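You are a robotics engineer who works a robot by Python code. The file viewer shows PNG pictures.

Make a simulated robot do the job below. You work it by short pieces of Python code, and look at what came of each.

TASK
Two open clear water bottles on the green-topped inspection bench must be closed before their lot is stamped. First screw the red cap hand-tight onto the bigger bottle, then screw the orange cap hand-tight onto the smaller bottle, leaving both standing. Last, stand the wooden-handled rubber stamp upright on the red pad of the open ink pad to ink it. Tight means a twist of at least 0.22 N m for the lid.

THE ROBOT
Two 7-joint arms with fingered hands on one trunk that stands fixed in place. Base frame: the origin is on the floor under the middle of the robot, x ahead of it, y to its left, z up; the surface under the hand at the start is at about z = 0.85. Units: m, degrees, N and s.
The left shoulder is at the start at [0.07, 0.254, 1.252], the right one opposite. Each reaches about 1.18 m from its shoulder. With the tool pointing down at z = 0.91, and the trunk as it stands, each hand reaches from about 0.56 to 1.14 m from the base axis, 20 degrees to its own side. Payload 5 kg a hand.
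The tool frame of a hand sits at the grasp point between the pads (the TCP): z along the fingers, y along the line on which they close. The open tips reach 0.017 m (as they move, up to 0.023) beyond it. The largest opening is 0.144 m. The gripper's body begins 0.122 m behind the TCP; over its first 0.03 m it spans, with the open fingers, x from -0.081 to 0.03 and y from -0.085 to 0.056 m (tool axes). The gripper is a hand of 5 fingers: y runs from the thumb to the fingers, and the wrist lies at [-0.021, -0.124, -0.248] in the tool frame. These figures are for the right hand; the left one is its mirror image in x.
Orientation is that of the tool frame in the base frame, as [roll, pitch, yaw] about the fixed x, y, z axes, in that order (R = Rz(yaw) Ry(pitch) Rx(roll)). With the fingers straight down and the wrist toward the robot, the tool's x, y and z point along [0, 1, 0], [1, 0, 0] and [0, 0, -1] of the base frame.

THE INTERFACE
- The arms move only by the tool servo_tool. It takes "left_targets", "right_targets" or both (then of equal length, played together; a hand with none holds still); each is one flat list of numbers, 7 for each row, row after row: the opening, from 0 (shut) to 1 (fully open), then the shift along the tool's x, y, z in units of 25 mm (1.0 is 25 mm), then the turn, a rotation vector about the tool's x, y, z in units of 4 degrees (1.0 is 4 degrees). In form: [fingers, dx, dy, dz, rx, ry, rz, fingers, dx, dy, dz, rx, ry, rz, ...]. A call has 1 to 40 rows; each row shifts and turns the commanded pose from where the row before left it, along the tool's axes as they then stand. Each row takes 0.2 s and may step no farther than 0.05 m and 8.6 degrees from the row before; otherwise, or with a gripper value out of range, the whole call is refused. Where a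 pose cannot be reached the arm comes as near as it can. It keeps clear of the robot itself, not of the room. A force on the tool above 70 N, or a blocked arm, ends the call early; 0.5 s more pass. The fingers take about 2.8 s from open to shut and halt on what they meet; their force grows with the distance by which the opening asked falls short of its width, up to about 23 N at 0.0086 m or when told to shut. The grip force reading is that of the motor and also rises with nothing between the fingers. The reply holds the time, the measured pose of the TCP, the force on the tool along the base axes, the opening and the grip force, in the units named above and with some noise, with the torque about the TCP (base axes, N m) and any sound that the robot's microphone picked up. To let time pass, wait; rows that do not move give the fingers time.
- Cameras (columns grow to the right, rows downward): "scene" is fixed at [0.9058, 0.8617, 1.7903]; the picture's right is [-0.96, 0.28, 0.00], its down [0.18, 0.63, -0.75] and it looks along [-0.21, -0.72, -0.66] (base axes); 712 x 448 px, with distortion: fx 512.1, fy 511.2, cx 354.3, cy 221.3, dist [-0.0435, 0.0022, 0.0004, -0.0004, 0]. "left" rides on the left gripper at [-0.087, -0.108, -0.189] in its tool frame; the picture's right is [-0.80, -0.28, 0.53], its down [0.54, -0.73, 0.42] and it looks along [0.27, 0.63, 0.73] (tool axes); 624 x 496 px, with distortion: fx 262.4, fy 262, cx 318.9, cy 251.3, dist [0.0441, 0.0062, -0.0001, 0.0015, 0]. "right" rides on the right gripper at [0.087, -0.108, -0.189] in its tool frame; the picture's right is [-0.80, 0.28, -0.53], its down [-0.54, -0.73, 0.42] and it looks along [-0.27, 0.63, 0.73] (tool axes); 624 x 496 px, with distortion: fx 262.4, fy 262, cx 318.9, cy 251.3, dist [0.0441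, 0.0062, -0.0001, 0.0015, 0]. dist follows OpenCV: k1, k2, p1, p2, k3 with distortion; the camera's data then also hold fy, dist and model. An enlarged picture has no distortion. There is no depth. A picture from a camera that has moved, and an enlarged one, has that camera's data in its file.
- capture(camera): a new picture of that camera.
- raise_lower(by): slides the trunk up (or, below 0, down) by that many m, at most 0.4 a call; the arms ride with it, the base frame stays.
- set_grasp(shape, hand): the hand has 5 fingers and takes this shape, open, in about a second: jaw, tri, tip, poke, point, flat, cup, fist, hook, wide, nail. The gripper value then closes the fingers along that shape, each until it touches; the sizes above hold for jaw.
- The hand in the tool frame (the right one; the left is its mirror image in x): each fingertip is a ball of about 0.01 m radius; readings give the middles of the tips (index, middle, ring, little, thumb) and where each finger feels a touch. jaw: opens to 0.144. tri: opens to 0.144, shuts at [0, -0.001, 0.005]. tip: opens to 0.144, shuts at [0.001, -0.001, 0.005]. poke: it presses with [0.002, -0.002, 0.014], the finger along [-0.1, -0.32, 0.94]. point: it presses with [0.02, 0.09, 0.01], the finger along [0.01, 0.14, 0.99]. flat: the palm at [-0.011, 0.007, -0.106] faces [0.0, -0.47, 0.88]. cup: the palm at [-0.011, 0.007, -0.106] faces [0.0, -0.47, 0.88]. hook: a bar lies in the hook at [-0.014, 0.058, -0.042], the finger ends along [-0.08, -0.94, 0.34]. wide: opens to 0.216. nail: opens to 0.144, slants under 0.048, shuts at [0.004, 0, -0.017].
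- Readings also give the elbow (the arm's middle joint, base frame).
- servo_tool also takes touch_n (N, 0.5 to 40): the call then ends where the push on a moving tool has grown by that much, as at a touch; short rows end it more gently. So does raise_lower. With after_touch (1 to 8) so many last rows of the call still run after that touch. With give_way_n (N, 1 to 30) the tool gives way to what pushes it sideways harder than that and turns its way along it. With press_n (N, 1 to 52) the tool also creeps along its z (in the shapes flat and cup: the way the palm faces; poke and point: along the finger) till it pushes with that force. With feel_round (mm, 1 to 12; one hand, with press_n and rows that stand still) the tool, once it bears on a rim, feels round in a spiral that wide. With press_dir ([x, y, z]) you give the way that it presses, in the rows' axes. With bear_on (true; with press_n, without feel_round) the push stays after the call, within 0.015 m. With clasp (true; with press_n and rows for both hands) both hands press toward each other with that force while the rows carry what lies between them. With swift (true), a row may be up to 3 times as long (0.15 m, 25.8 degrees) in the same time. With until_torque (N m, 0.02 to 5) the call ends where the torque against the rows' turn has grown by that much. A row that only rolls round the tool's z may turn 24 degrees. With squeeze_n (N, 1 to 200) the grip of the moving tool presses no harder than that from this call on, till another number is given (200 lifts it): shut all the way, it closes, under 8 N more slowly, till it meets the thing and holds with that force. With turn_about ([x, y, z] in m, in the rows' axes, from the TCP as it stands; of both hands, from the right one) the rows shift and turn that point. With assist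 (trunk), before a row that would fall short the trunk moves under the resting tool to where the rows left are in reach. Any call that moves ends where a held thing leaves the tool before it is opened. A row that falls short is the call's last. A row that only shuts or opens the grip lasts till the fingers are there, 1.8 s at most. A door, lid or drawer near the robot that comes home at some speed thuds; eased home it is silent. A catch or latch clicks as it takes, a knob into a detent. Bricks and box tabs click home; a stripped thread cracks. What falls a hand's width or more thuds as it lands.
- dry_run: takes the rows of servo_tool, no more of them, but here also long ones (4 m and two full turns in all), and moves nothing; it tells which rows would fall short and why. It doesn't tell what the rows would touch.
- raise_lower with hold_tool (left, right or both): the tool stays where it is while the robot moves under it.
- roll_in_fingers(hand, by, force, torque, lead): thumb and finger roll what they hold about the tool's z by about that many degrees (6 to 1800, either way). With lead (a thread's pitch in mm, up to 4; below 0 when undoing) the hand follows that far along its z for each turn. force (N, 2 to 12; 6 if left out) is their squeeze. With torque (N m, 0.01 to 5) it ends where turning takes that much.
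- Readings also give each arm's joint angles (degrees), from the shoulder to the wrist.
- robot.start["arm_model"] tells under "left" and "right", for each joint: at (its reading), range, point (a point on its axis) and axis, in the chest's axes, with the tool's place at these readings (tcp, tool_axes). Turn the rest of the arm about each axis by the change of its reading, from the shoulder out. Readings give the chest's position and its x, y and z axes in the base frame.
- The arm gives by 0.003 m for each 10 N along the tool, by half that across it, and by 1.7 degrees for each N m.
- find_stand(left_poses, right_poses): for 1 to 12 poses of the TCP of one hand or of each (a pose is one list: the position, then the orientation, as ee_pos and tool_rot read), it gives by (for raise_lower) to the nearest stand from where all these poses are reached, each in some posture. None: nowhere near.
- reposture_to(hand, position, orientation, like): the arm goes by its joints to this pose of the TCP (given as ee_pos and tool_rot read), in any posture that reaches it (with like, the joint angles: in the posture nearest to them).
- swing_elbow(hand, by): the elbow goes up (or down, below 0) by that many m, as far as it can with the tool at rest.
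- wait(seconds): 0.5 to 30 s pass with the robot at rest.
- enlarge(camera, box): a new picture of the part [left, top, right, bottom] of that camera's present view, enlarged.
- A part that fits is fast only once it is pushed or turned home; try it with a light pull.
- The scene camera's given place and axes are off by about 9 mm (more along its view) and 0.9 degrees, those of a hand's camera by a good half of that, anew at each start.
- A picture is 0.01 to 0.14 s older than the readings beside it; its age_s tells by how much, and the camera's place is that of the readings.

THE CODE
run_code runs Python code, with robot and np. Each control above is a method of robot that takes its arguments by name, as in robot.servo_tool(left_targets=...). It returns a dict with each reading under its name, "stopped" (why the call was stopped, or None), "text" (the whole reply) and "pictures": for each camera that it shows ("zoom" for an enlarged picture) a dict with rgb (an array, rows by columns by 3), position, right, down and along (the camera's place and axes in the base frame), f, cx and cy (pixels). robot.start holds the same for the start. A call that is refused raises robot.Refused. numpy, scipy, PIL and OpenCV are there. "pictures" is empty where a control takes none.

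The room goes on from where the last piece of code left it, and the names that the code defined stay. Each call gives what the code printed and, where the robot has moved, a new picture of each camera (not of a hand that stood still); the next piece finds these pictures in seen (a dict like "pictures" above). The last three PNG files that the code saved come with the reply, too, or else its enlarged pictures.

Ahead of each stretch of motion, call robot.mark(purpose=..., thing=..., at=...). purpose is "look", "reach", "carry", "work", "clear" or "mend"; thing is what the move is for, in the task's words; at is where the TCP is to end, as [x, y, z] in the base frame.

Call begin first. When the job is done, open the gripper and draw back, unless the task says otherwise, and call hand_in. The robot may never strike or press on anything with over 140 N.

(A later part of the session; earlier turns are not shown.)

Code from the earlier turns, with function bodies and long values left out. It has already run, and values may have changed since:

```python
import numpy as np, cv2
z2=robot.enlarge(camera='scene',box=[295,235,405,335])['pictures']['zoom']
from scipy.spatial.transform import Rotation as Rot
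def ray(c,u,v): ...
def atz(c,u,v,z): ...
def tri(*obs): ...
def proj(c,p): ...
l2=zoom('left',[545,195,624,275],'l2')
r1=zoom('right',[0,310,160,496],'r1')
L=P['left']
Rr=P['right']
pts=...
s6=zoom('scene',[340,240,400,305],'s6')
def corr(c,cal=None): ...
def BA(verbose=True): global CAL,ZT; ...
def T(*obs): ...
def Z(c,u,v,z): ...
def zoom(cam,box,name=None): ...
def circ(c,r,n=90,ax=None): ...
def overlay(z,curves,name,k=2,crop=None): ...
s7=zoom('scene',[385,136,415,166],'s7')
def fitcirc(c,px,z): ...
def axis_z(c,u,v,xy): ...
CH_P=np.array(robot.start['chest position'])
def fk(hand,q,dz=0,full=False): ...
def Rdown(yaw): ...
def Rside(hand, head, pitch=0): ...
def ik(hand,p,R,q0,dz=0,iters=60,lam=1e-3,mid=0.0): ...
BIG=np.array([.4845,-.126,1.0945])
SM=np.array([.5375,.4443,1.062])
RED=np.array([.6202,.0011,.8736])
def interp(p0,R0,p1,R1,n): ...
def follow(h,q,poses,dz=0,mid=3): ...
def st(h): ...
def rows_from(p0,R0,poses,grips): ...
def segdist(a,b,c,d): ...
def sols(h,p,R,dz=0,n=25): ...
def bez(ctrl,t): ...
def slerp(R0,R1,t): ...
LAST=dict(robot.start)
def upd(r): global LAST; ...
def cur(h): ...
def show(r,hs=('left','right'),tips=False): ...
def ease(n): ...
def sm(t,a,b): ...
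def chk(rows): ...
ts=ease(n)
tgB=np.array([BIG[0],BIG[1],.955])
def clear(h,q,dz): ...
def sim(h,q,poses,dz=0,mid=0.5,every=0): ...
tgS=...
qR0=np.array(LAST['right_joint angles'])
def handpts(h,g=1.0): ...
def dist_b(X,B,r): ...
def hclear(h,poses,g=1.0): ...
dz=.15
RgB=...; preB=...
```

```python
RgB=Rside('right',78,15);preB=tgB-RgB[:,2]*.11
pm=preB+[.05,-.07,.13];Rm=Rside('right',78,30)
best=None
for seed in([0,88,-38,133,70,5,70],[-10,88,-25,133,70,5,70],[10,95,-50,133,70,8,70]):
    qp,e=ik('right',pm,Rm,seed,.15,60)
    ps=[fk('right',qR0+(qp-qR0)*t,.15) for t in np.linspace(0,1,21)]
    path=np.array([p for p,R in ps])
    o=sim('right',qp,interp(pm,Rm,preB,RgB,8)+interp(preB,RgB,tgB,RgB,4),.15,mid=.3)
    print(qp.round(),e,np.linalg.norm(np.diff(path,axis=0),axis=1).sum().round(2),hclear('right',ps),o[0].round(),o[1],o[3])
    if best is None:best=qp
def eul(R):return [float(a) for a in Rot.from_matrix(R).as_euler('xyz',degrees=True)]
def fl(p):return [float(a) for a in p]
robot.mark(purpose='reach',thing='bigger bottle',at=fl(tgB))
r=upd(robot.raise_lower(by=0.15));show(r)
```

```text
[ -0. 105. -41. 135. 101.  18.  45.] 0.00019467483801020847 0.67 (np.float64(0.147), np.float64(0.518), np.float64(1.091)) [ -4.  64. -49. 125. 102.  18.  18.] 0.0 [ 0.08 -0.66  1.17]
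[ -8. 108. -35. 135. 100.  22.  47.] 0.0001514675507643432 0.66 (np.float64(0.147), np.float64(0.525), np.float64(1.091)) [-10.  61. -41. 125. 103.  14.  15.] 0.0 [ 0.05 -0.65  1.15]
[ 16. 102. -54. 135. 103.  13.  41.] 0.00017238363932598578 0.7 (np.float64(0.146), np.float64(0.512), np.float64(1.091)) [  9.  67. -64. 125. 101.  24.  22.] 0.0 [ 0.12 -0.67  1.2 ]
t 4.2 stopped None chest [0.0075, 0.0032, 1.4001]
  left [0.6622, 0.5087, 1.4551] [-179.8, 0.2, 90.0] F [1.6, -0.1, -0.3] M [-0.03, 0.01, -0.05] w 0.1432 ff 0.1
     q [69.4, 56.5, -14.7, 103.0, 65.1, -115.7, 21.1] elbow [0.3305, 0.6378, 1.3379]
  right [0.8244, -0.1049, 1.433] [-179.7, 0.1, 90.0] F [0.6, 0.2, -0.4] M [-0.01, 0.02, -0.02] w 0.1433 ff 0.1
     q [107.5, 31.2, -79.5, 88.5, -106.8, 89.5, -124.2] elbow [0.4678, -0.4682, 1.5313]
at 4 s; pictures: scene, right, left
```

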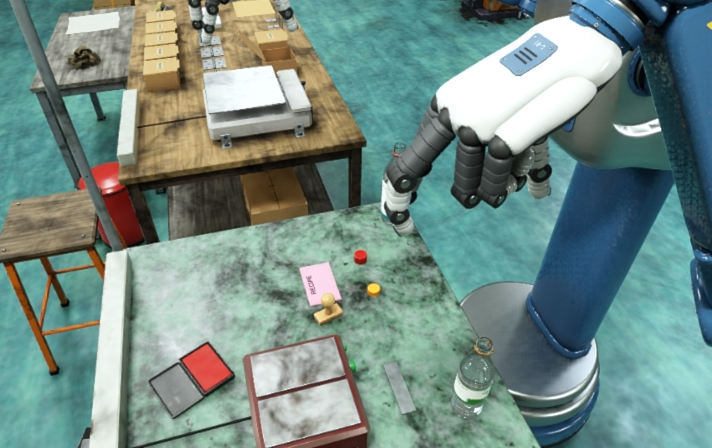

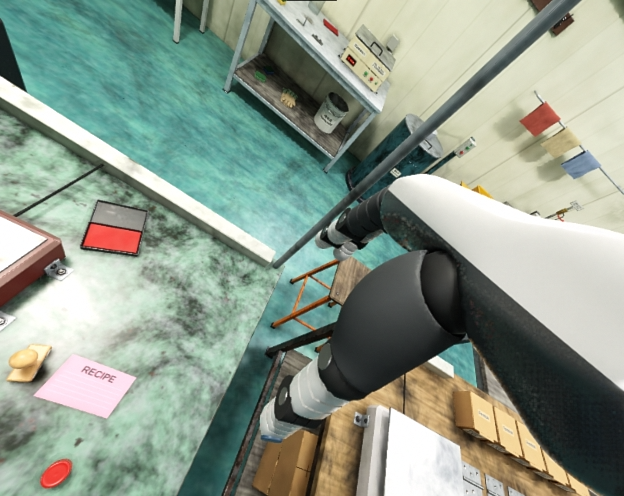

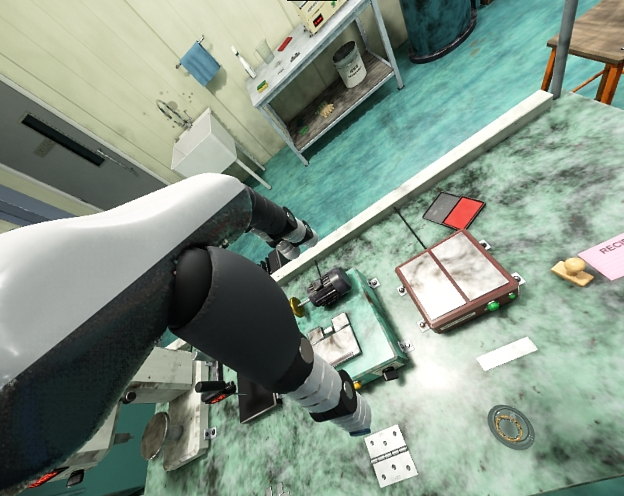

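```python
qp,e=ik('right',pm,Rm,[-10,88,-25,133,70,5,70],.15,60)
r=upd(robot.reposture_to(hand='right',position=fl(pm),orientation=eul(Rm),like=fl(qp)));show(r)
DZ=lambda:LAST['chest position'][2]-CH_P[2]
n=24;ts=ease(n)
pL,RL=cur('left');pR,RR=cur('right')
hovL=np.array([RED[0],RED[1],.95])
posesL=[(bez([pL,[.66,.25,1.38],[.62,.02,1.14],hovL],t),slerp(RL,Rdown(-40),sm(t,0,.7))) for t in ts]
posesR=[(bez([pR,preB-RgB[:,2]*.04+[0.0,0,.02],preB],t),slerp(RR,RgB,t)) for t in ts]
rl=rows_from(pL,RL,posesL,[1-.58*sm(t,0,.8) for t in ts]);rr=rows_from(pR,RR,posesR,1)
print(chk(rl),chk(rr),hclear('left',posesL),hclear('right',posesR))
print(robot.dry_run(left_targets=rl,right_targets=rr)['text'])
print(sim('left',LAST['left_joint angles'],posesL,DZ(),mid=.3,every=6))
```

```text
t 12.7 stopped None chest [0.0062, 0.0003, 1.4022]
  left [0.6623, 0.5057, 1.4559] [-179.9, 0.1, 90.1] F [0.0, -0.8, -0.3] M [-0.01, -0.03, -0.01] w 0.1432 ff 0.0
     q [69.0, 56.3, -14.5, 102.8, 64.7, -115.5, 20.9] elbow [0.3285, 0.6381, 1.341]
  right [0.512, -0.3006, 1.1135] [180.0, -59.8, 78.2] F [-0.6, 0.1, -0.3] M [0.01, -0.01, 0.02] w 0.1433 ff 0.0
     q [-6.3, 108.2, -37.1, 135.9, 99.7, 21.6, 47.0] elbow [0.1106, -0.7037, 1.5245]
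(24, np.float64(0.0439), np.float64(3.82)) (24, np.float64(0.0096), np.float64(0.84)) (np.float64(0.121), np.float64(0.287), np.float64(0.944)) (np.float64(0.091), np.float64(0.643), np.float64(0.941))
every row is in reach
left fingertips at the last pose, as now bent (base frame): [[0.673, -0.06, 0.945], [0.69, -0.041, 0.944], [0.634, 0.035, 1.028], [0.644, 0.049, 1.037], [0.556, 0.056, 0.947]]
right fingertips at the last pose, as now bent (base frame): [[0.544, -0.238, 0.995], [0.544, -0.244, 0.97], [0.436, -0.311, 0.969], [0.431, -0.321, 0.957], [0.383, -0.209, 0.983]]
      [  69.   56.  -17.  104.   66. -114.   22.] 0.0 [0.33 0.64 1.34] [np.float64(0.641), np.float64(0.396)]
      [  66.   52.  -26.  117.   70. -107.   32.] 0.0 [0.36 0.62 1.31] [np.float64(0.641), np.float64(0.354)]
      [ 57.  42. -41. 125.  62. -92.  30.] 0.0 [0.39 0.55 1.23] [np.float64(0.51), np.float64(0.242)]
      [ 46.  34. -55. 121.  43. -80.  28.] 0.0 [0.37 0.49 1.14] [np.float64(0.314), np.float64(0.158)]
(array([ 40.614 ,  31.9798, -59.426 , 116.4388,  35.6933, -72.8623,
        27.8347]), np.float64(0.0), array([0.252, 0.148]), array([0.35, 0.48, 1.1 ]))
at 13 s; pictures: scene, right
```

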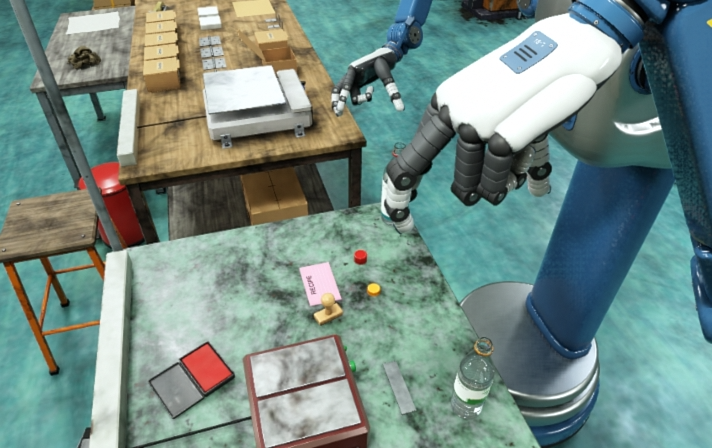

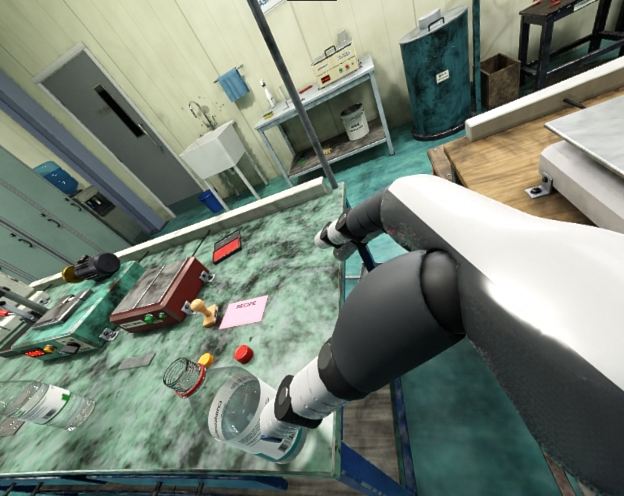

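```python
r3=zoom('right',[150,340,225,410],'r3')
r4=zoom('right',[185,285,280,375],'r4')
for zt_ in(1.0,.95,.868):
    ss=sols('left',np.r_[RED[:2],zt_],Rdown(-40),DZ(),n=40)
    ls=sorted([(clear('left',q,DZ())[1],tuple(fk('left',q,DZ(),True)[2][3].round(2))) for q in ss])
    print(zt_,[(float(a),[float(x) for x in b]) for a,b in ls[:4]])
```

```text
1.0 [(0.154, [0.38, 0.49, 1.14]), (0.157, [0.36, 0.46, 1.1]), (0.176, [0.41, 0.51, 1.21]), (0.191, [0.43, 0.52, 1.24])]
0.95 [(0.143, [0.37, 0.49, 1.13]), (0.147, [0.39, 0.5, 1.17]), (0.18, [0.43, 0.51, 1.25]), (0.19, [0.3, 0.42, 1.03])]
0.868 [(0.128, [0.38, 0.5, 1.14]), (0.128, [0.38, 0.5, 1.14]), (0.134, [0.36, 0.49, 1.12]), (0.211, [0.48, 0.47, 1.33])]
at 13 s; pictures: r3.png, r4.png
```

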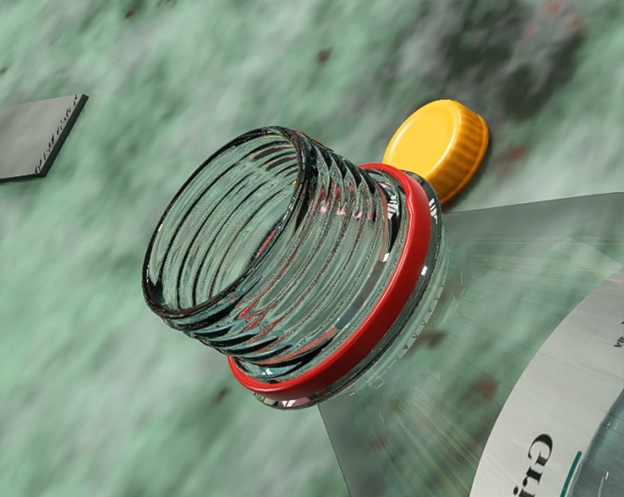

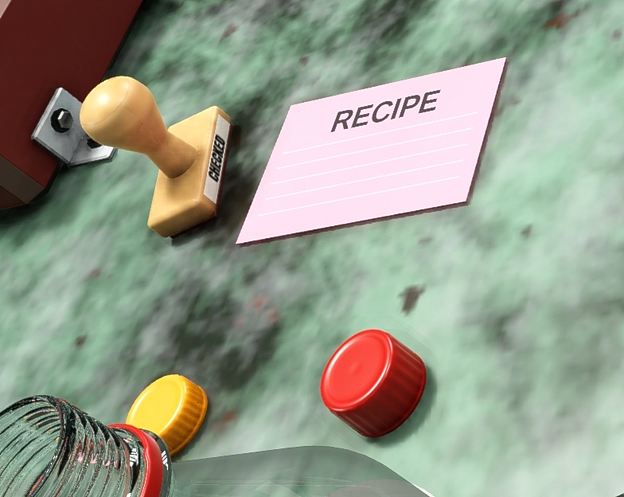

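```python
pts['card1'].append((r4,505,58));pts['card2'].append((r4,467,202));pts['card3'].append((r4,236,243));pts['card4'].append((r4,291,105))
pts['spot'].append((r4,411,298));pts['spot2'].append((r4,526,231))
pts['redtop']=[(s6,292,97),(r1,125,468),(r4,357,371)]
pts['ortop']=[(s6,382,330),(r3,424,140)]
pts['bigmouth']=[(s7,352,143),(r3,226,222)]
pts['knob']=[(z2,257,288),(l2,340,226),(r4,117,112)]
BA()
```

```text
cost 12.157024178905068 zt 0.8531269746074664
scene [  6.165    8.0243 -10.6438] [-0.1195  0.4152 -0.2111]
left [ 0.519  -0.4972 -1.6718] [ 0.2841 -0.0767 -0.1321]
right [ 0.0715 -3.6081  0.0133] [0.0657 0.5635 0.0644]
padA [1.0193 0.1642 0.864 ] [0.6 0.5 0.3]
padB [0.9761 0.2539 0.8638] [0.4 0.4]
padC [1.0319 0.28   0.8623] [1.4 0.9 0.7]
padD [1.074  0.1915 0.8638] [0.3 0.5 0.5]
card1 [ 0.7802 -0.013   0.8545] [0.2 0.2 0.2]
card2 [ 0.7051 -0.0136  0.8534] [0.3 0.4 0.1]
card3 [0.7047 0.1133 0.8538] [0.5 0.7 0.2 0.5]
card4 [0.7802 0.113  0.8543] [0.5 0.8 0.6]
ringS [0.5389 0.446  1.0478] [0.1 0.1]
redtop [0.6232 0.0002 0.8724] [0.4 0.5 0.4]
p1 [0.9313 0.2757 0.9411] [0.3 0.3]
p2 [0.7642 0.2754 0.9412] [0.1 0.1]
p3 [0.765  0.3639 0.9404] [0.7 0.7]
p4 [0.9316 0.3637 0.9397] [0.3 0.3]
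p5 [0.9313 0.374  0.9417] [0.4 0.4]
p6 [0.7646 0.3739 0.9409] [0.1 0.1]
p7 [0.7649 0.4625 0.9401] [0.2 0.2]
p8 [0.9318 0.4623 0.9406] [0.6 0.6]
st1 [0.6678 0.3092 0.8537] [0.1 0.1]
st2 [0.6381 0.3099 0.8555] [0.2 0.2]
st3 [0.6386 0.4282 0.8547] [0.2 0.2]
st4 [0.6681 0.4283 0.855 ] [0.2 0.2]
spot [0.6639 0.0032 0.8517] [0.3 0.3 0. ]
spot2 [ 0.6863 -0.0477  0.8523] [0.1 0.1 0.1]
ortop [0.6239 0.1095 0.8641] [0.3 0.3]
bigmouth [ 0.4855 -0.1302  1.0926] [0.1 0.1]
knob [0.7463 0.155  0.9134] [0.4 0.4 0.7]
at 13 s; pictures: none, as the robot has not moved
```

```python
RED=np.array([.623,.0003,.873]);BIG=np.array([.4855,-.1295,1.093]);SM=np.array([.539,.4455,1.062]);OR=np.array([.6237,.1095,.8645])
tgB=np.array([BIG[0],BIG[1],.955]);preB=tgB-RgB[:,2]*.09
hovL=np.array([RED[0],RED[1],.925])
posesL=[(bez([pL,[.66,.25,1.38],[.623,.01,1.12],hovL],t),slerp(RL,Rdown(-40),sm(t,0,.7))) for t in ts]
posesR=[(bez([pR,preB-RgB[:,2]*.05+[0.0,0,.02],preB],t),slerp(RR,RgB,t)) for t in ts]
rl=rows_from(pL,RL,posesL,[1-.58*sm(t,0,.8) for t in ts]);rr=rows_from(pR,RR,posesR,1)
print(chk(rl),chk(rr),hclear('left',posesL),hclear('right',posesR))
robot.mark(purpose='reach',thing='red cap',at=[float(RED[0]),float(RED[1]),0.873])
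r=upd(robot.servo_tool(left_targets=rl,right_targets=rr));show(r,tips=True)
print(hovL,preB,eul(RgB))
```

```text
(24, np.float64(0.0454), np.float64(3.82)) (24, np.float64(0.01), np.float64(0.84)) (np.float64(0.117), np.float64(0.284), np.float64(0.919)) (np.float64(0.077), np.float64(0.627), np.float64(0.936))
t 18.6 stopped None chest [0.0051, -0.0022, 1.4025]
  left [0.6223, 0.0017, 0.9263] [-179.9, -0.3, 49.8] F [0.8, 0.4, 0.3] M [-0.03, -0.03, -0.04] w 0.0596 ff 0.0
     q [41.5, 33.5, -63.2, 115.4, 34.6, -69.2, 29.5] elbow [0.3538, 0.4862, 1.1085]
     tips [[-0.0118, 0.0417, 0.0061], [0.0122, 0.0399, 0.0062], [0.0348, -0.0096, -0.0786], [0.0521, -0.0121, -0.0877], [0.0006, -0.0407, 0.0038]]
  right [0.4675, -0.2131, 0.9783] [179.5, -75.1, 78.5] F [0.7, -0.5, -0.3] M [-0.02, 0.01, -0.01] w 0.1433 ff 0.2
     q [-11.8, 76.7, -43.4, 126.0, 78.7, 23.8, 47.7] elbow [0.0669, -0.7023, 1.2665]
     tips [[0.0134, 0.0806, 0.0049], [-0.0127, 0.0823, 0.0064], [-0.0362, -0.0097, -0.0791], [-0.0513, -0.0124, -0.0868], [-0.0008, -0.0826, 0.0034]]
  * left joints allow a turn about the tool's z of [210.0, -70.0]
  * right joints allow a turn about the tool's z of [10.0, -360.0]
[0.623  0.0003 0.925 ] [ 0.4674 -0.2145  0.9783] [180.0, -74.99999999999999, 77.99999999999999]
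at 19 s; pictures: scene, right, left
```

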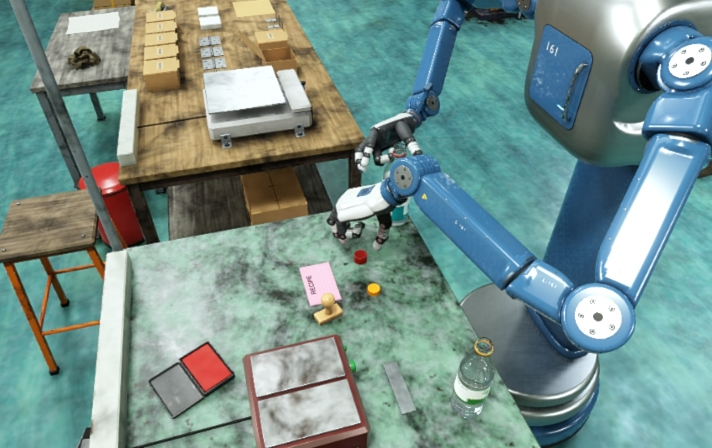

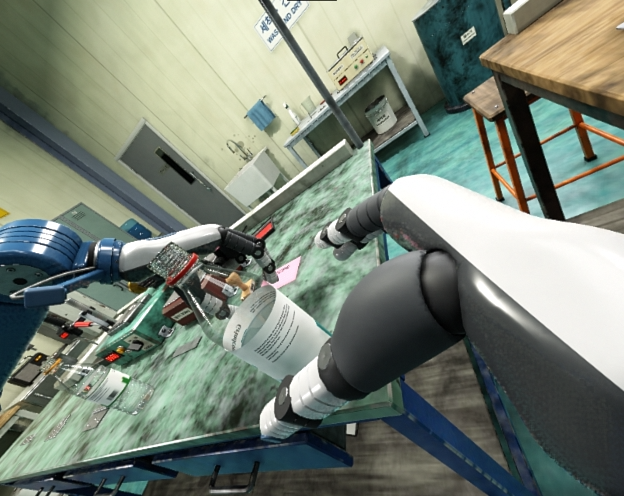

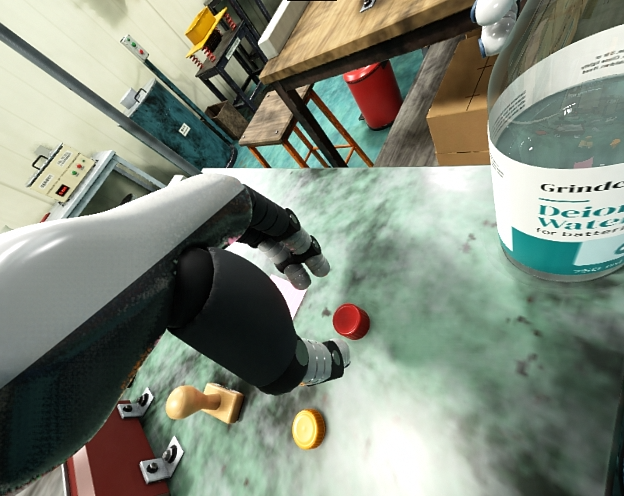

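```python
l5=zoom('left',[270,245,400,375],'l5')
l6=zoom('left',[150,360,345,470],'l6')
r5=zoom('right',[135,228,215,305],'r5')
```

```text
at 19 s; pictures: l5.png, l6.png, r5.png
```

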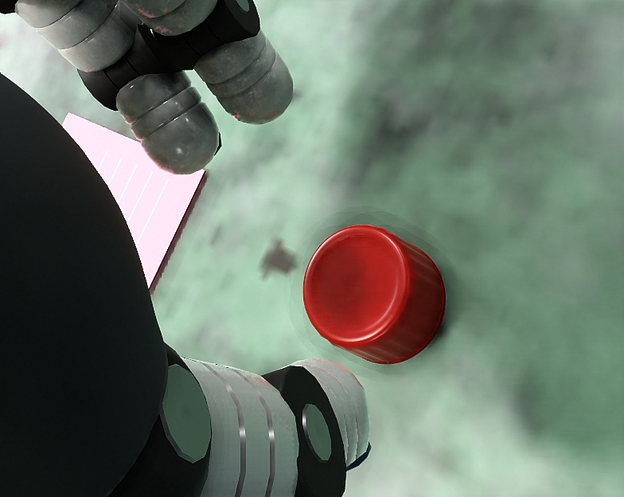

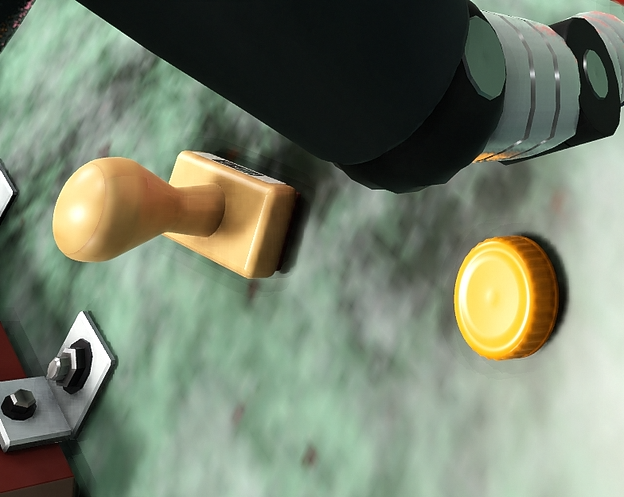

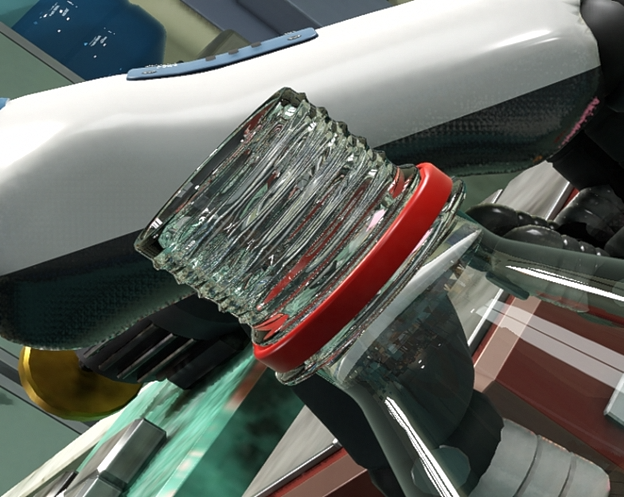

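```python
pts['redtop'].append((l5,352,286));pts['ortop'].append((l6,492,296));pts['knob'].append((l6,100,209))
pts['spot'].append((l5,278,260));pts['card2'].append((l5,205,170));pts['bigmouth'].append((r5,211,168))
pL,RL=cur('left');tips=np.array(LAST['left_fingertips'])
tw=pL+tips@RL.T
print(proj(corr(l5),tw[:2]),proj(l5,tw[:2]),l5['f']*.01/np.linalg.norm(tw[0]-l5['position']))
BA()
print(proj(corr(l5),tw[:2]))
def ball(c,z,r):
    d=c-corr(z)['position'];d/=np.linalg.norm(d);a=np.cross(d,[0,0,1.]);a/=np.linalg.norm(a);return circ(c,r,60,(a,np.cross(d,a)))
RED=T(*pts['redtop'])[0];OR=T(*pts['ortop'])[0];BIG=T(*pts['bigmouth'])[0]
overlay(l5,[ball(tw[0],l5,.009),ball(tw[1],l5,.009),ball(tw[4],l5,.009),circ(RED,.0155),circ(np.r_[RED[:2],ZT],.0165)],'o1')
```

```text
[[251.3672  81.8215]
 [179.6134 136.1488]] [[252.2014  75.1122]
 [180.0935 129.9575]] 39.640912991720704
cost 14.375687855698338 zt 0.8522863168826549
scene [  4.3943   6.5437 -13.0979] [-0.163   0.4165 -0.2683]
left [ 1.187  -1.8469 -2.7721] [ 0.2496 -0.1813 -0.172 ]
right [ 1.0424 -3.1763  0.8305] [0.1578 0.6195 0.0879]
padA [1.0215 0.1634 0.8632] [0.6 0.6 0.3]
padB [0.9782 0.2532 0.8629] [0.4 0.4]
padC [1.0341 0.2795 0.8615] [1.4 0.9 0.7]
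padD [1.0764 0.1907 0.863 ] [0.3 0.5 0.4]
card1 [ 0.7818 -0.0142  0.8537] [0.1 0.2 0.2]
card2 [ 0.7065 -0.0148  0.8526] [0.3 0.6 0.3 0.1]
card3 [0.7062 0.112  0.8531] [0.4 0.5 0.2 0.5]
card4 [0.7818 0.1118 0.8535] [0.4 0.7 0.6]
ringS [0.5392 0.445  1.0472] [0.1 0.1]
redtop [ 0.6247 -0.0009  0.872 ] [0.6 0.6 0.8 0.5]
p1 [0.9332 0.2748 0.9404] [0.3 0.3]
p2 [0.7656 0.2743 0.9404] [0.1 0.1]
p3 [0.7663 0.3631 0.9396] [0.7 0.7]
p4 [0.9335 0.3631 0.939 ] [0.4 0.4]
p5 [0.9332 0.3735 0.941 ] [0.3 0.3]
p6 [0.7659 0.3731 0.9401] [0.1 0.1]
p7 [0.7661 0.4621 0.9393] [0.2 0.2]
p8 [0.9337 0.462  0.9399] [0.6 0.6]
st1 [0.6688 0.3083 0.8527] [0. 0.]
st2 [0.639  0.3088 0.8545] [0.1 0.1]
st3 [0.6394 0.4275 0.8536] [0.1 0.1]
st4 [0.669  0.4276 0.8539] [0.2 0.2]
spot [0.6653 0.0018 0.8509] [0.3 0.1 0.1 0.2]
spot2 [ 0.6878 -0.049   0.8516] [0.1 0.3 0.2]
ortop [0.6251 0.1081 0.8634] [0.5 0.5 0.1]
bigmouth [ 0.4863 -0.1325  1.0927] [0.3 0.4 0.4]
knob [0.7478 0.1535 0.9126] [0.2 0.4 0.8 0.4]
[[250.5378  86.2834]
 [179.1135 140.2112]]
at 19 s; pictures: o1.png
```

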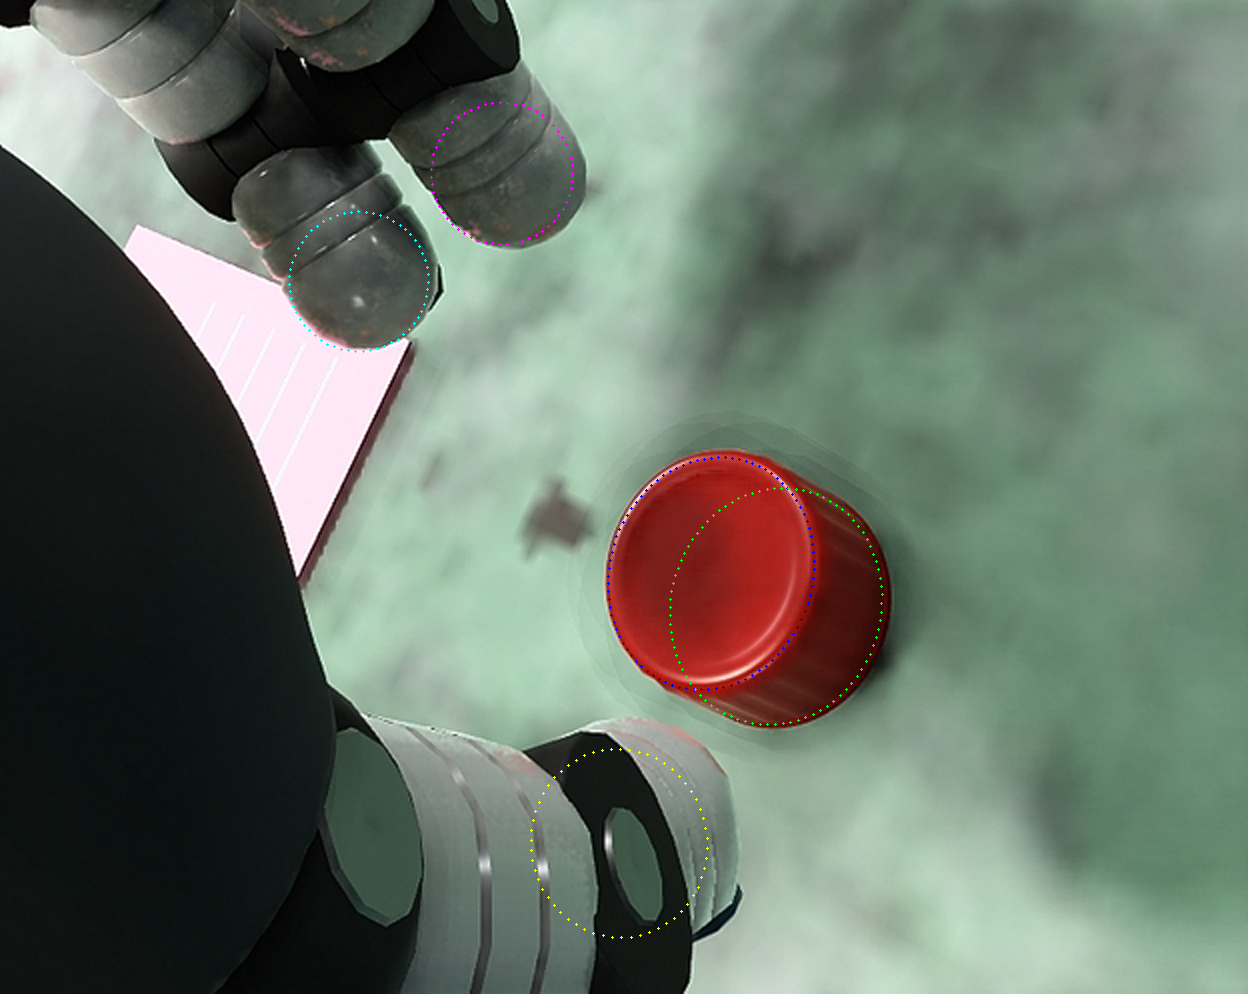

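```python
CMD={'left':(hovL.copy(),Rdown(-40)),'right':(preB.copy(),RgB.copy())}
pL,RL=cur('left');pR,RR=cur('right')
gL=np.r_[RED[:2],.870]-Rdown(-40)[:,1]*.002
hd=RgB[:,2]*[1,1,0];hd/=np.linalg.norm(hd)
gR=np.r_[BIG[:2],.955]-hd*.002
ts=ease(8)
posesL=[(pL+(gL-pL)*[min(1,1.6*t),min(1,1.6*t),t],slerp(RL,Rdown(-40),t)) for t in ts]
posesR=[(pR+(gR-pR)*t,slerp(RR,RgB,t)) for t in ts]
rl=rows_from(pL,RL,posesL,.42);rr=rows_from(pR,RR,posesR,[1-.2*sm(t,.4,1) for t in ts])
print(robot.dry_run(left_targets=rl,right_targets=rr)['text'][:60])
robot.mark(purpose='reach',thing='red cap',at=fl(gL))
r=upd(robot.servo_tool(left_targets=rl,right_targets=rr));show(r,tips=True)
print(gL,gR)
l7=zoom('left',[260,245,390,375],'l7')
```

```text
every row is in reach
left fingertips at the last pose, as n
t 20.7 stopped None chest [0.0056, -0.0015, 1.3998]
  left [0.6219, -0.001, 0.8685] [-179.8, 0.2, 50.3] F [-0.9, 0.6, 0.4] M [0.01, -0.03, 0.04] w 0.0596 ff 0.1
     q [38.0, 32.6, -64.5, 111.2, 31.2, -64.2, 28.8] elbow [0.3352, 0.4763, 1.0846]
     tips [[-0.0118, 0.0417, 0.0061], [0.0122, 0.0399, 0.0062], [0.0348, -0.0096, -0.0786], [0.0521, -0.0121, -0.0877], [0.0006, -0.0407, 0.0038]]
  right [0.4872, -0.1347, 0.9544] [-179.5, -75.3, 77.3] F [0.1, -0.7, 0.2] M [-0.04, -0.02, -0.04] w 0.1169 ff 0.1
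     q [-9.5, 62.5, -42.0, 125.2, 99.8, 15.1, 19.3] elbow [0.0562, -0.6596, 1.1655]
     tips [[0.0113, 0.0688, 0.0054], [-0.0127, 0.068, 0.0058], [-0.0354, -0.0107, -0.0789], [-0.0516, -0.0128, -0.0885], [0.0002, -0.067, 0.005]]
  * left joints allow a turn about the tool's z of [210.0, -80.0]
  * right joints allow a turn about the tool's z of [0.0, 0.0]
[0.6231 0.0004 0.87  ] [ 0.4859 -0.1345  0.955 ]
at 21 s; pictures: scene, right, left, l7.png
```

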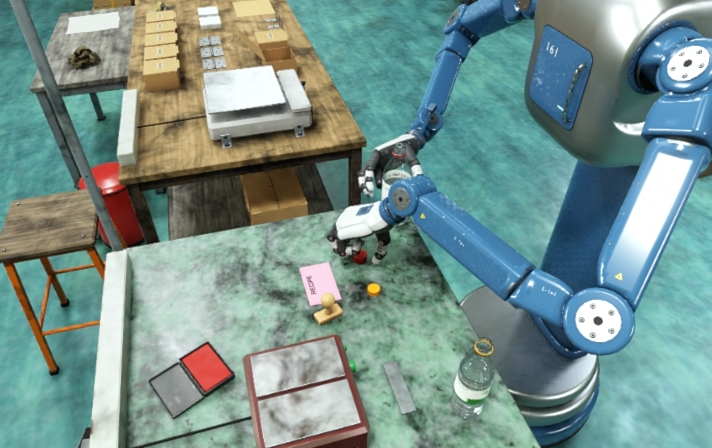

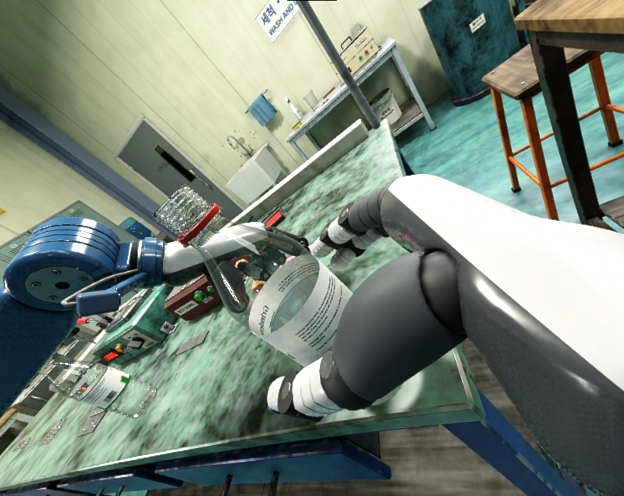

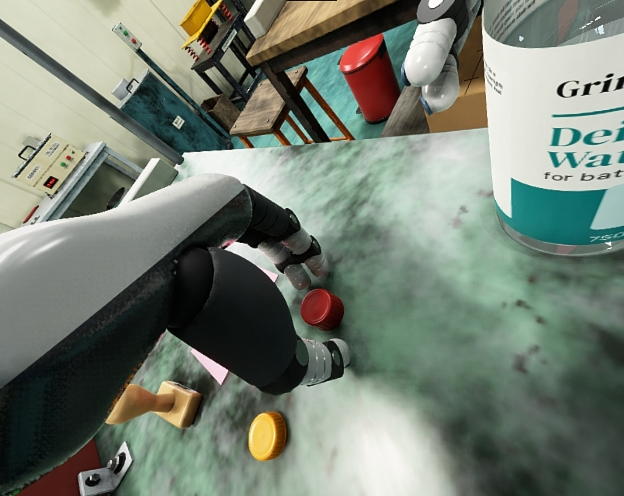

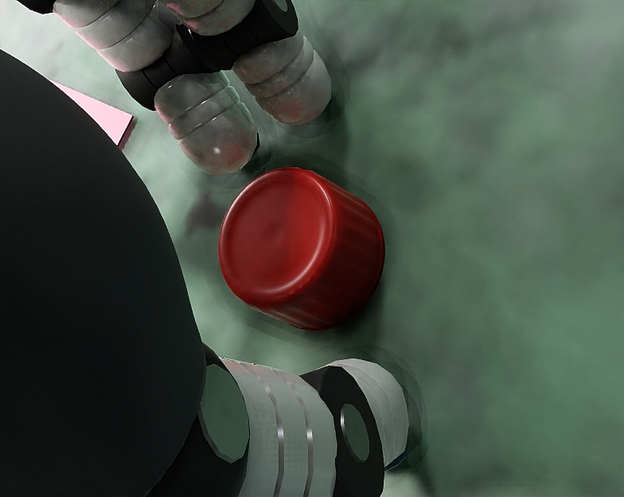

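```python
def integ(pose,rows):
    p,R=pose
    for a in np.array(rows).reshape(-1,7):
        p=p+R@a[1:4]*.025;R=R@Rot.from_rotvec(np.radians(a[4:]*4)).as_matrix()
    return p,R
CMD['left']=integ(CMD['left'],rl);CMD['right']=integ(CMD['right'],rr)
print(CMD['left'][0],eul(CMD['left'][1]),CMD['right'][0],eul(CMD['right'][1]))
pL,RL=cur('left');pR,RR=cur('right')
c=Z(l7,274,233,.872);print('cap',c,RL.T@(c-pL))
r6=zoom('right',[140,175,235,260],'r6')
l8=zoom('left',[380,0,624,270],'l8')
tw=pR+np.array(LAST['right_fingertips'])@RR.T
overlay(l8,[ball(tw[0],l8,.0095),ball(tw[1],l8,.0095),circ(np.r_[BIG[:2],.857],.0365,200),circ(np.r_[BIG[:2],.955],.0365,200)],'o2')
overlay(r6,[circ(BIG,.0135),circ(BIG-[0,0,.0225],.0168)],'o1')
```

```text
[ 0.6237 -0.0013  0.8687] [179.90104644028784, 0.3003467851080033, 50.19947884001546] [ 0.4857 -0.1359  0.9548] [-179.50662126472602, -74.89888560962957, 77.506621264726]
cap [ 0.6233 -0.0018  0.872 ] [ 0.0003  0.0016 -0.0035]
at 21 s; pictures: l8.png, o2.png, o1.png
```

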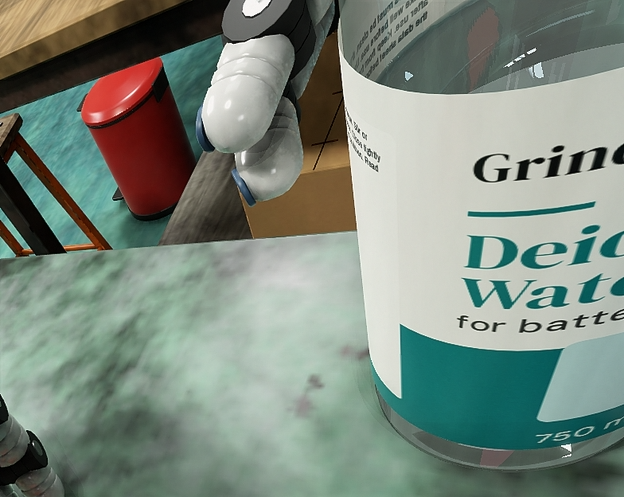

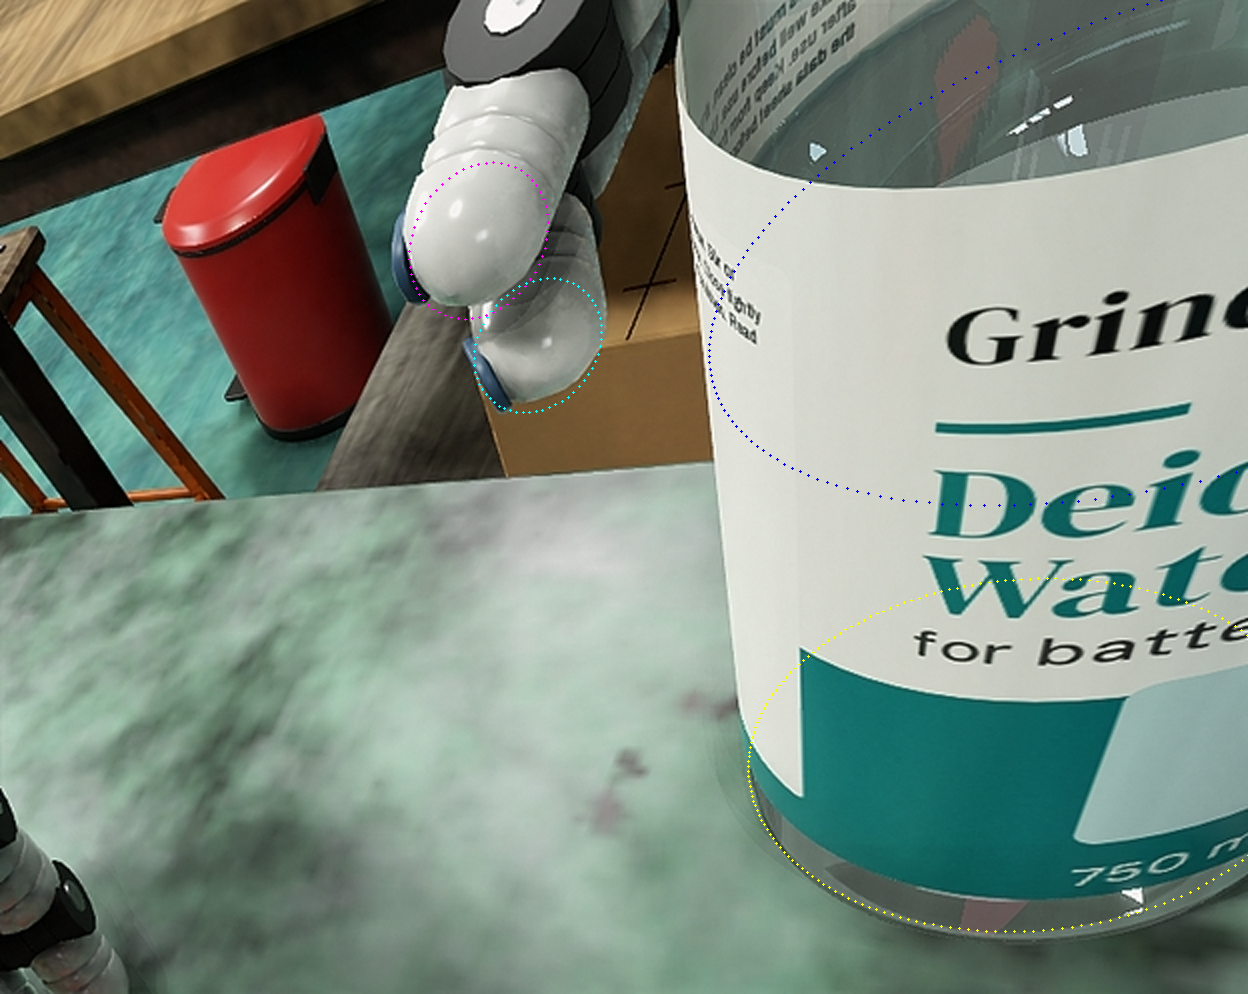

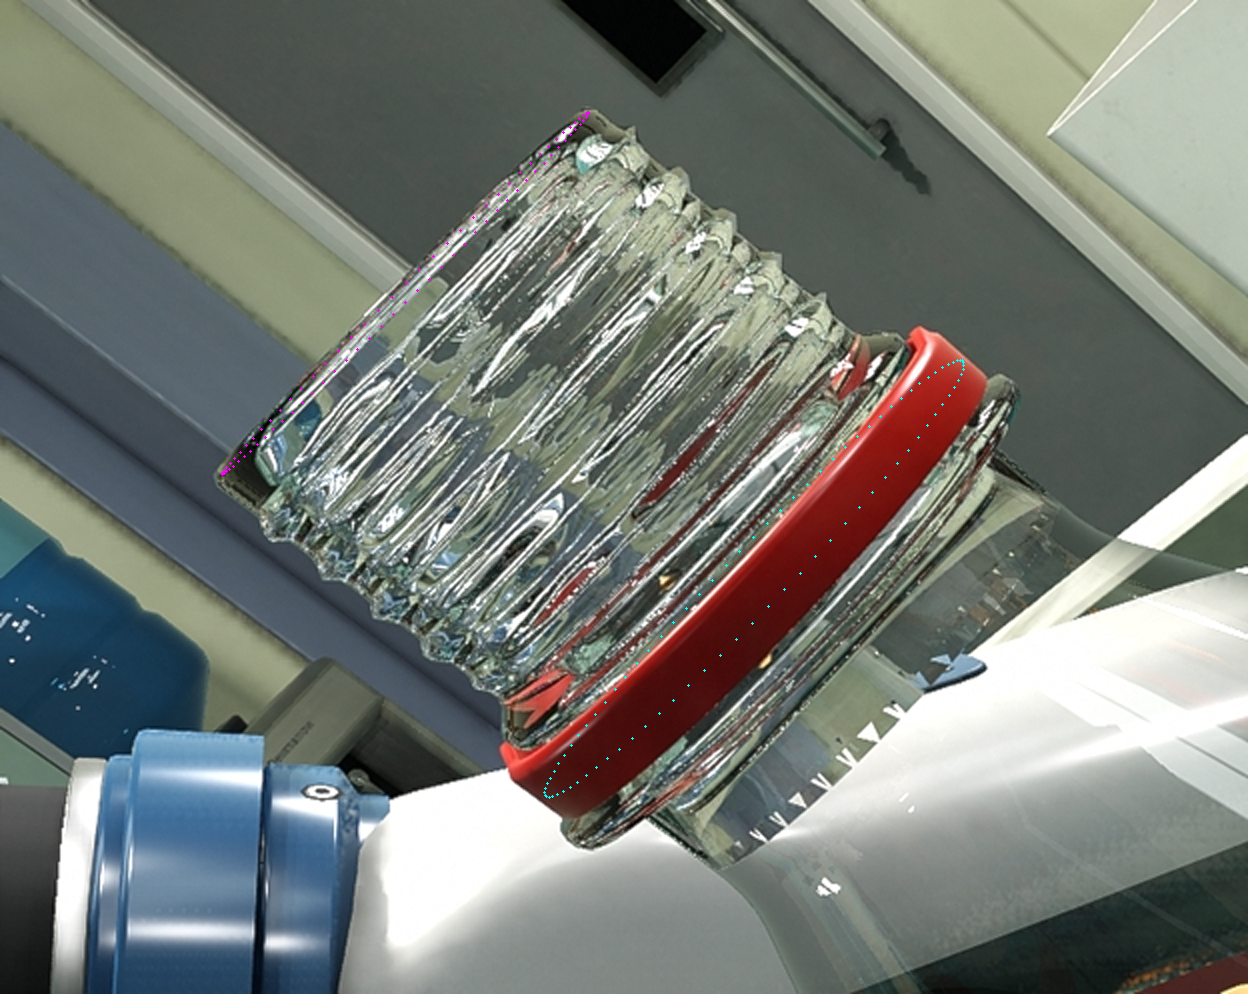

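```python
GR={'left':.42,'right':.8}
def go(left=None,right=None,**kw):
    a={}
    for h,x in(('left',left),('right',right)):
        if x is not None:
            poses,g=x;a[h+'_targets']=rows_from(*CMD[h],poses,g)
    r=upd(robot.servo_tool(**a,**kw))
    for h,x in(('left',left),('right',right)):
        if x is not None:
            GR[h]=a[h+'_targets'][-7]
            if r['stopped'] is None and 'press_n' not in kw:CMD[h]=integ(CMD[h],a[h+'_targets'])
            else:CMD[h]=cur(h)
    return r
def dry(left=None,right=None):
    a={}
    for h,x in(('left',left),('right',right)):
        if x is not None:
            a[h+'_targets']=rows_from(*CMD[h],*x);print(h,chk(a[h+'_targets']))
    t=robot.dry_run(**a)['text'];print('\n'.join(l for l in t.split('\n') if 'fingertips' not in l))
r=go(left=([CMD['left']]*2,0),right=([CMD['right']]*2,0),squeeze_n=15);show(r,tips=True)
l9=zoom('left',[260,245,390,375],'l9');r7=zoom('right',[140,175,235,260])
overlay(r7,[circ(BIG,.0135),circ(BIG-[0,0,.0225],.0168)],'o1',k=1)
```

```text
t 23.8 stopped None chest [0.0057, -0.0015, 1.3998]
  left [0.6219, -0.0007, 0.8686] [-179.8, 0.2, 50.3] F [0.4, 0.0, 0.1] M [-0.01, -0.02, 0.0] w 0.0241 ff 14.2
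     q [38.0, 32.7, -64.5, 111.2, 31.2, -64.2, 28.8] elbow [0.3345, 0.4801, 1.0902]
     tips [[-0.0121, 0.0204, 0.0062], [0.0119, 0.0227, 0.0065], [0.0342, -0.0069, -0.0932], [0.0528, -0.0084, -0.1003], [-0.0012, -0.026, 0.0041]]
  right [0.4869, -0.1343, 0.9542] [-179.5, -75.2, 77.3] F [0.9, 0.6, 0.6] M [-0.01, 0.03, 0.0] w 0.0646 ff 15.2
     q [-9.5, 62.5, -42.2, 125.3, 100.2, 15.2, 18.9] elbow [0.0577, -0.6557, 1.1661]
     tips [[0.0126, 0.0388, 0.0048], [-0.0123, 0.0402, 0.0064], [-0.0353, -0.0093, -0.0875], [-0.0525, -0.0096, -0.0971], [0.0, -0.0488, 0.0035]]
  * left_mean force [0.05, -0.11, 0.34]
  * left_touch [[-0.0081, 0.0136, 0.0056], [0.0101, 0.015, 0.0062], None, None, [0.0, -0.0175, 0.0041]]
  * right_mean force [0.46, 0.0, 0.27]
  * right_touch [[0.0117, 0.0314, 0.0049], [-0.0124, 0.0318, 0.0048], None, None, [-0.0005, -0.0409, 0.0038]]
  * left joints allow a turn about the tool's z of [210.0, -80.0]
  * right joints allow a turn about the tool's z of [0.0, 0.0]
at 24 s; pictures: scene, right, left, l9.png, o1.png
```

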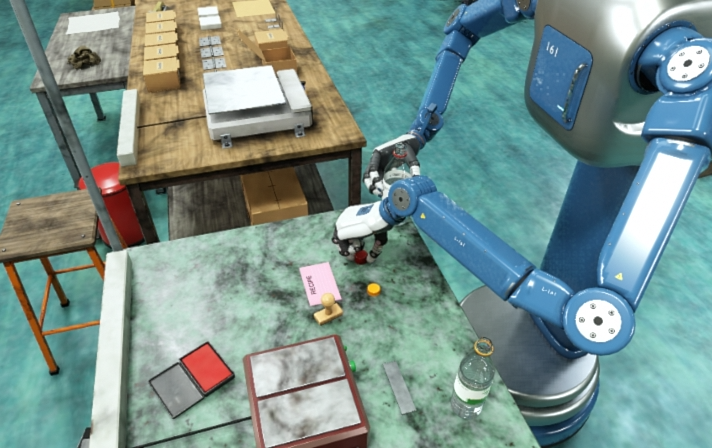

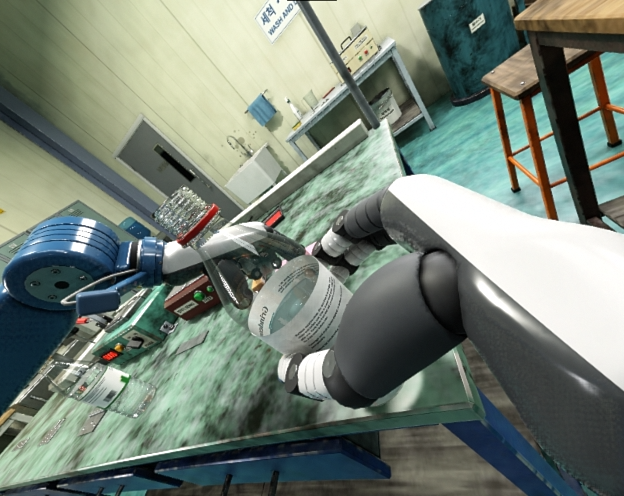

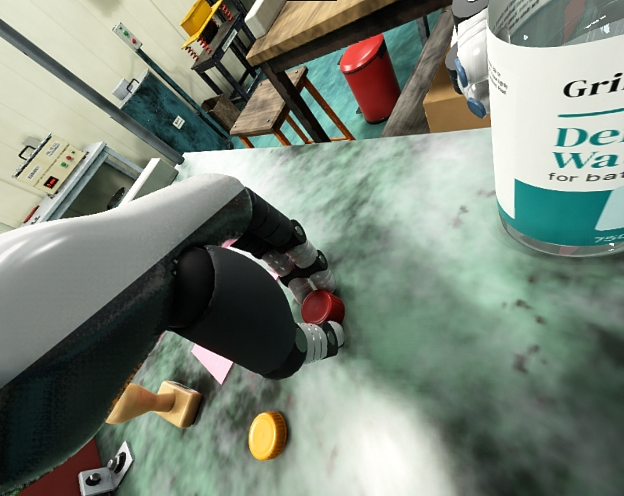

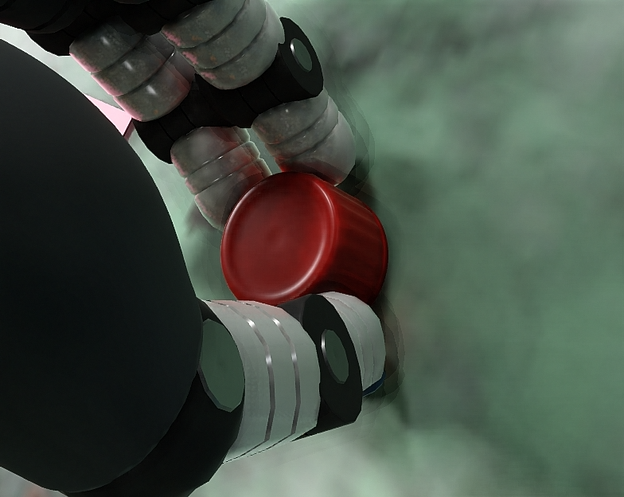

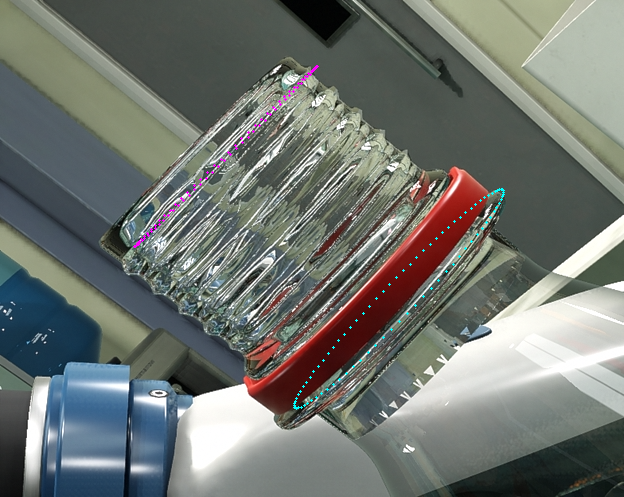

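```python
def camM(c):
    M=np.stack([c['right'],c['down'],c['along']],1);U,_,Vt=np.linalg.svd(M);return U@Vt
print(r6['position'],r7['position'],np.degrees(Rot.from_matrix(camM(r7)@camM(r6).T).as_rotvec()))
for i in range(4):
    rr_=robot.capture(camera='right');c=rr_['pictures']['right'];print(rr_.get('time'),c['position'],np.degrees(Rot.from_matrix(camM(c)@camM(r6).T).as_rotvec()))
print(rr_['text'])
c=seen['right'];print(c['position'],np.degrees(Rot.from_matrix(camM(c)@camM(r6).T).as_rotvec()))
print(l7['position'],l9['position'],np.degrees(Rot.from_matrix(camM(l9)@camM(l7).T).as_rotvec()))
print(r6['cx'],r6['cy'],r6['f'],r7['cx'],r7['cy'],r7['f'])
```

```text
[ 0.3481 -0.2697  1.0872] [ 0.3483 -0.2681  1.0894] [-0.0457 -0.0662 -0.0699]
None [ 0.3483 -0.2681  1.0894] [-0.0457 -0.0662 -0.0699]
None [ 0.3483 -0.2681  1.0894] [-0.0457 -0.0662 -0.0699]
None [ 0.3483 -0.2681  1.0894] [-0.0457 -0.0662 -0.0699]
None [ 0.3483 -0.2681  1.0894] [-0.0457 -0.0662 -0.0699]
taken
[ 0.3483 -0.2681  1.0894] [-0.0457 -0.0662 -0.0699]
[0.4823 0.0022 1.0573] [0.4823 0.0023 1.0574] [ 0.0077 -0.0106  0.0222]
1073.3 445.6 1542.4 1073.3 445.6 1542.4
at 24 s; pictures: none, as the robot has not moved
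```

```python
def pose(p,e):return np.array(p),Rot.from_euler('xyz',e,degrees=True).as_matrix()
for nm,c,(p,R) in(('start',Rr,st('right')),('r3',r3,pose([0.512,-0.3006,1.1135],[180.0,-59.8,78.2])),('r5',r5,pose([0.4675,-0.2131,0.9783],[179.5,-75.1,78.5])),('r6',r6,pose([0.4872,-0.1347,0.9544],[-179.5,-75.3,77.3])),('r7',r7,cur('right')),
  ('Lstart',L,st('left')),('l5',l5,pose([0.6223,0.0017,0.9263],[-179.9,-0.3,49.8])),('l7',l7,pose([0.6219,-0.001,0.8685],[-179.8,0.2,50.3])),('l9',l9,cur('left'))):
    print(nm,R.T@(c['position']-p),np.degrees(Rot.from_matrix(R.T@camM(c)).as_rotvec()))
```

```text
start [ 0.0852 -0.1082 -0.188 ] [-34.994   46.0527 142.1558]
r3 [ 0.0868 -0.1079 -0.1891] [-35.0436  45.9496 142.3667]
r5 [ 0.0871 -0.1063 -0.1891] [-35.1962  45.9394 142.3486]
r6 [ 0.0873 -0.1077 -0.1897] [-35.0916  45.8809 142.2012]
r7 [ 0.0896 -0.1074 -0.1893] [-35.0091  46.025  142.1638]
Lstart [-0.0876 -0.1088 -0.1864] [ -34.9839  -45.8555 -142.2512]
l5 [-0.0865 -0.1084 -0.1859] [ -35.0391  -45.8583 -142.2206]
l7 [-0.0874 -0.1101 -0.1881] [ -35.0527  -46.0055 -142.2098]
l9 [-0.0875 -0.11   -0.1881] [ -35.0811  -46.0024 -142.2227]
at 24 s; pictures: none, as the robot has not moved
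```

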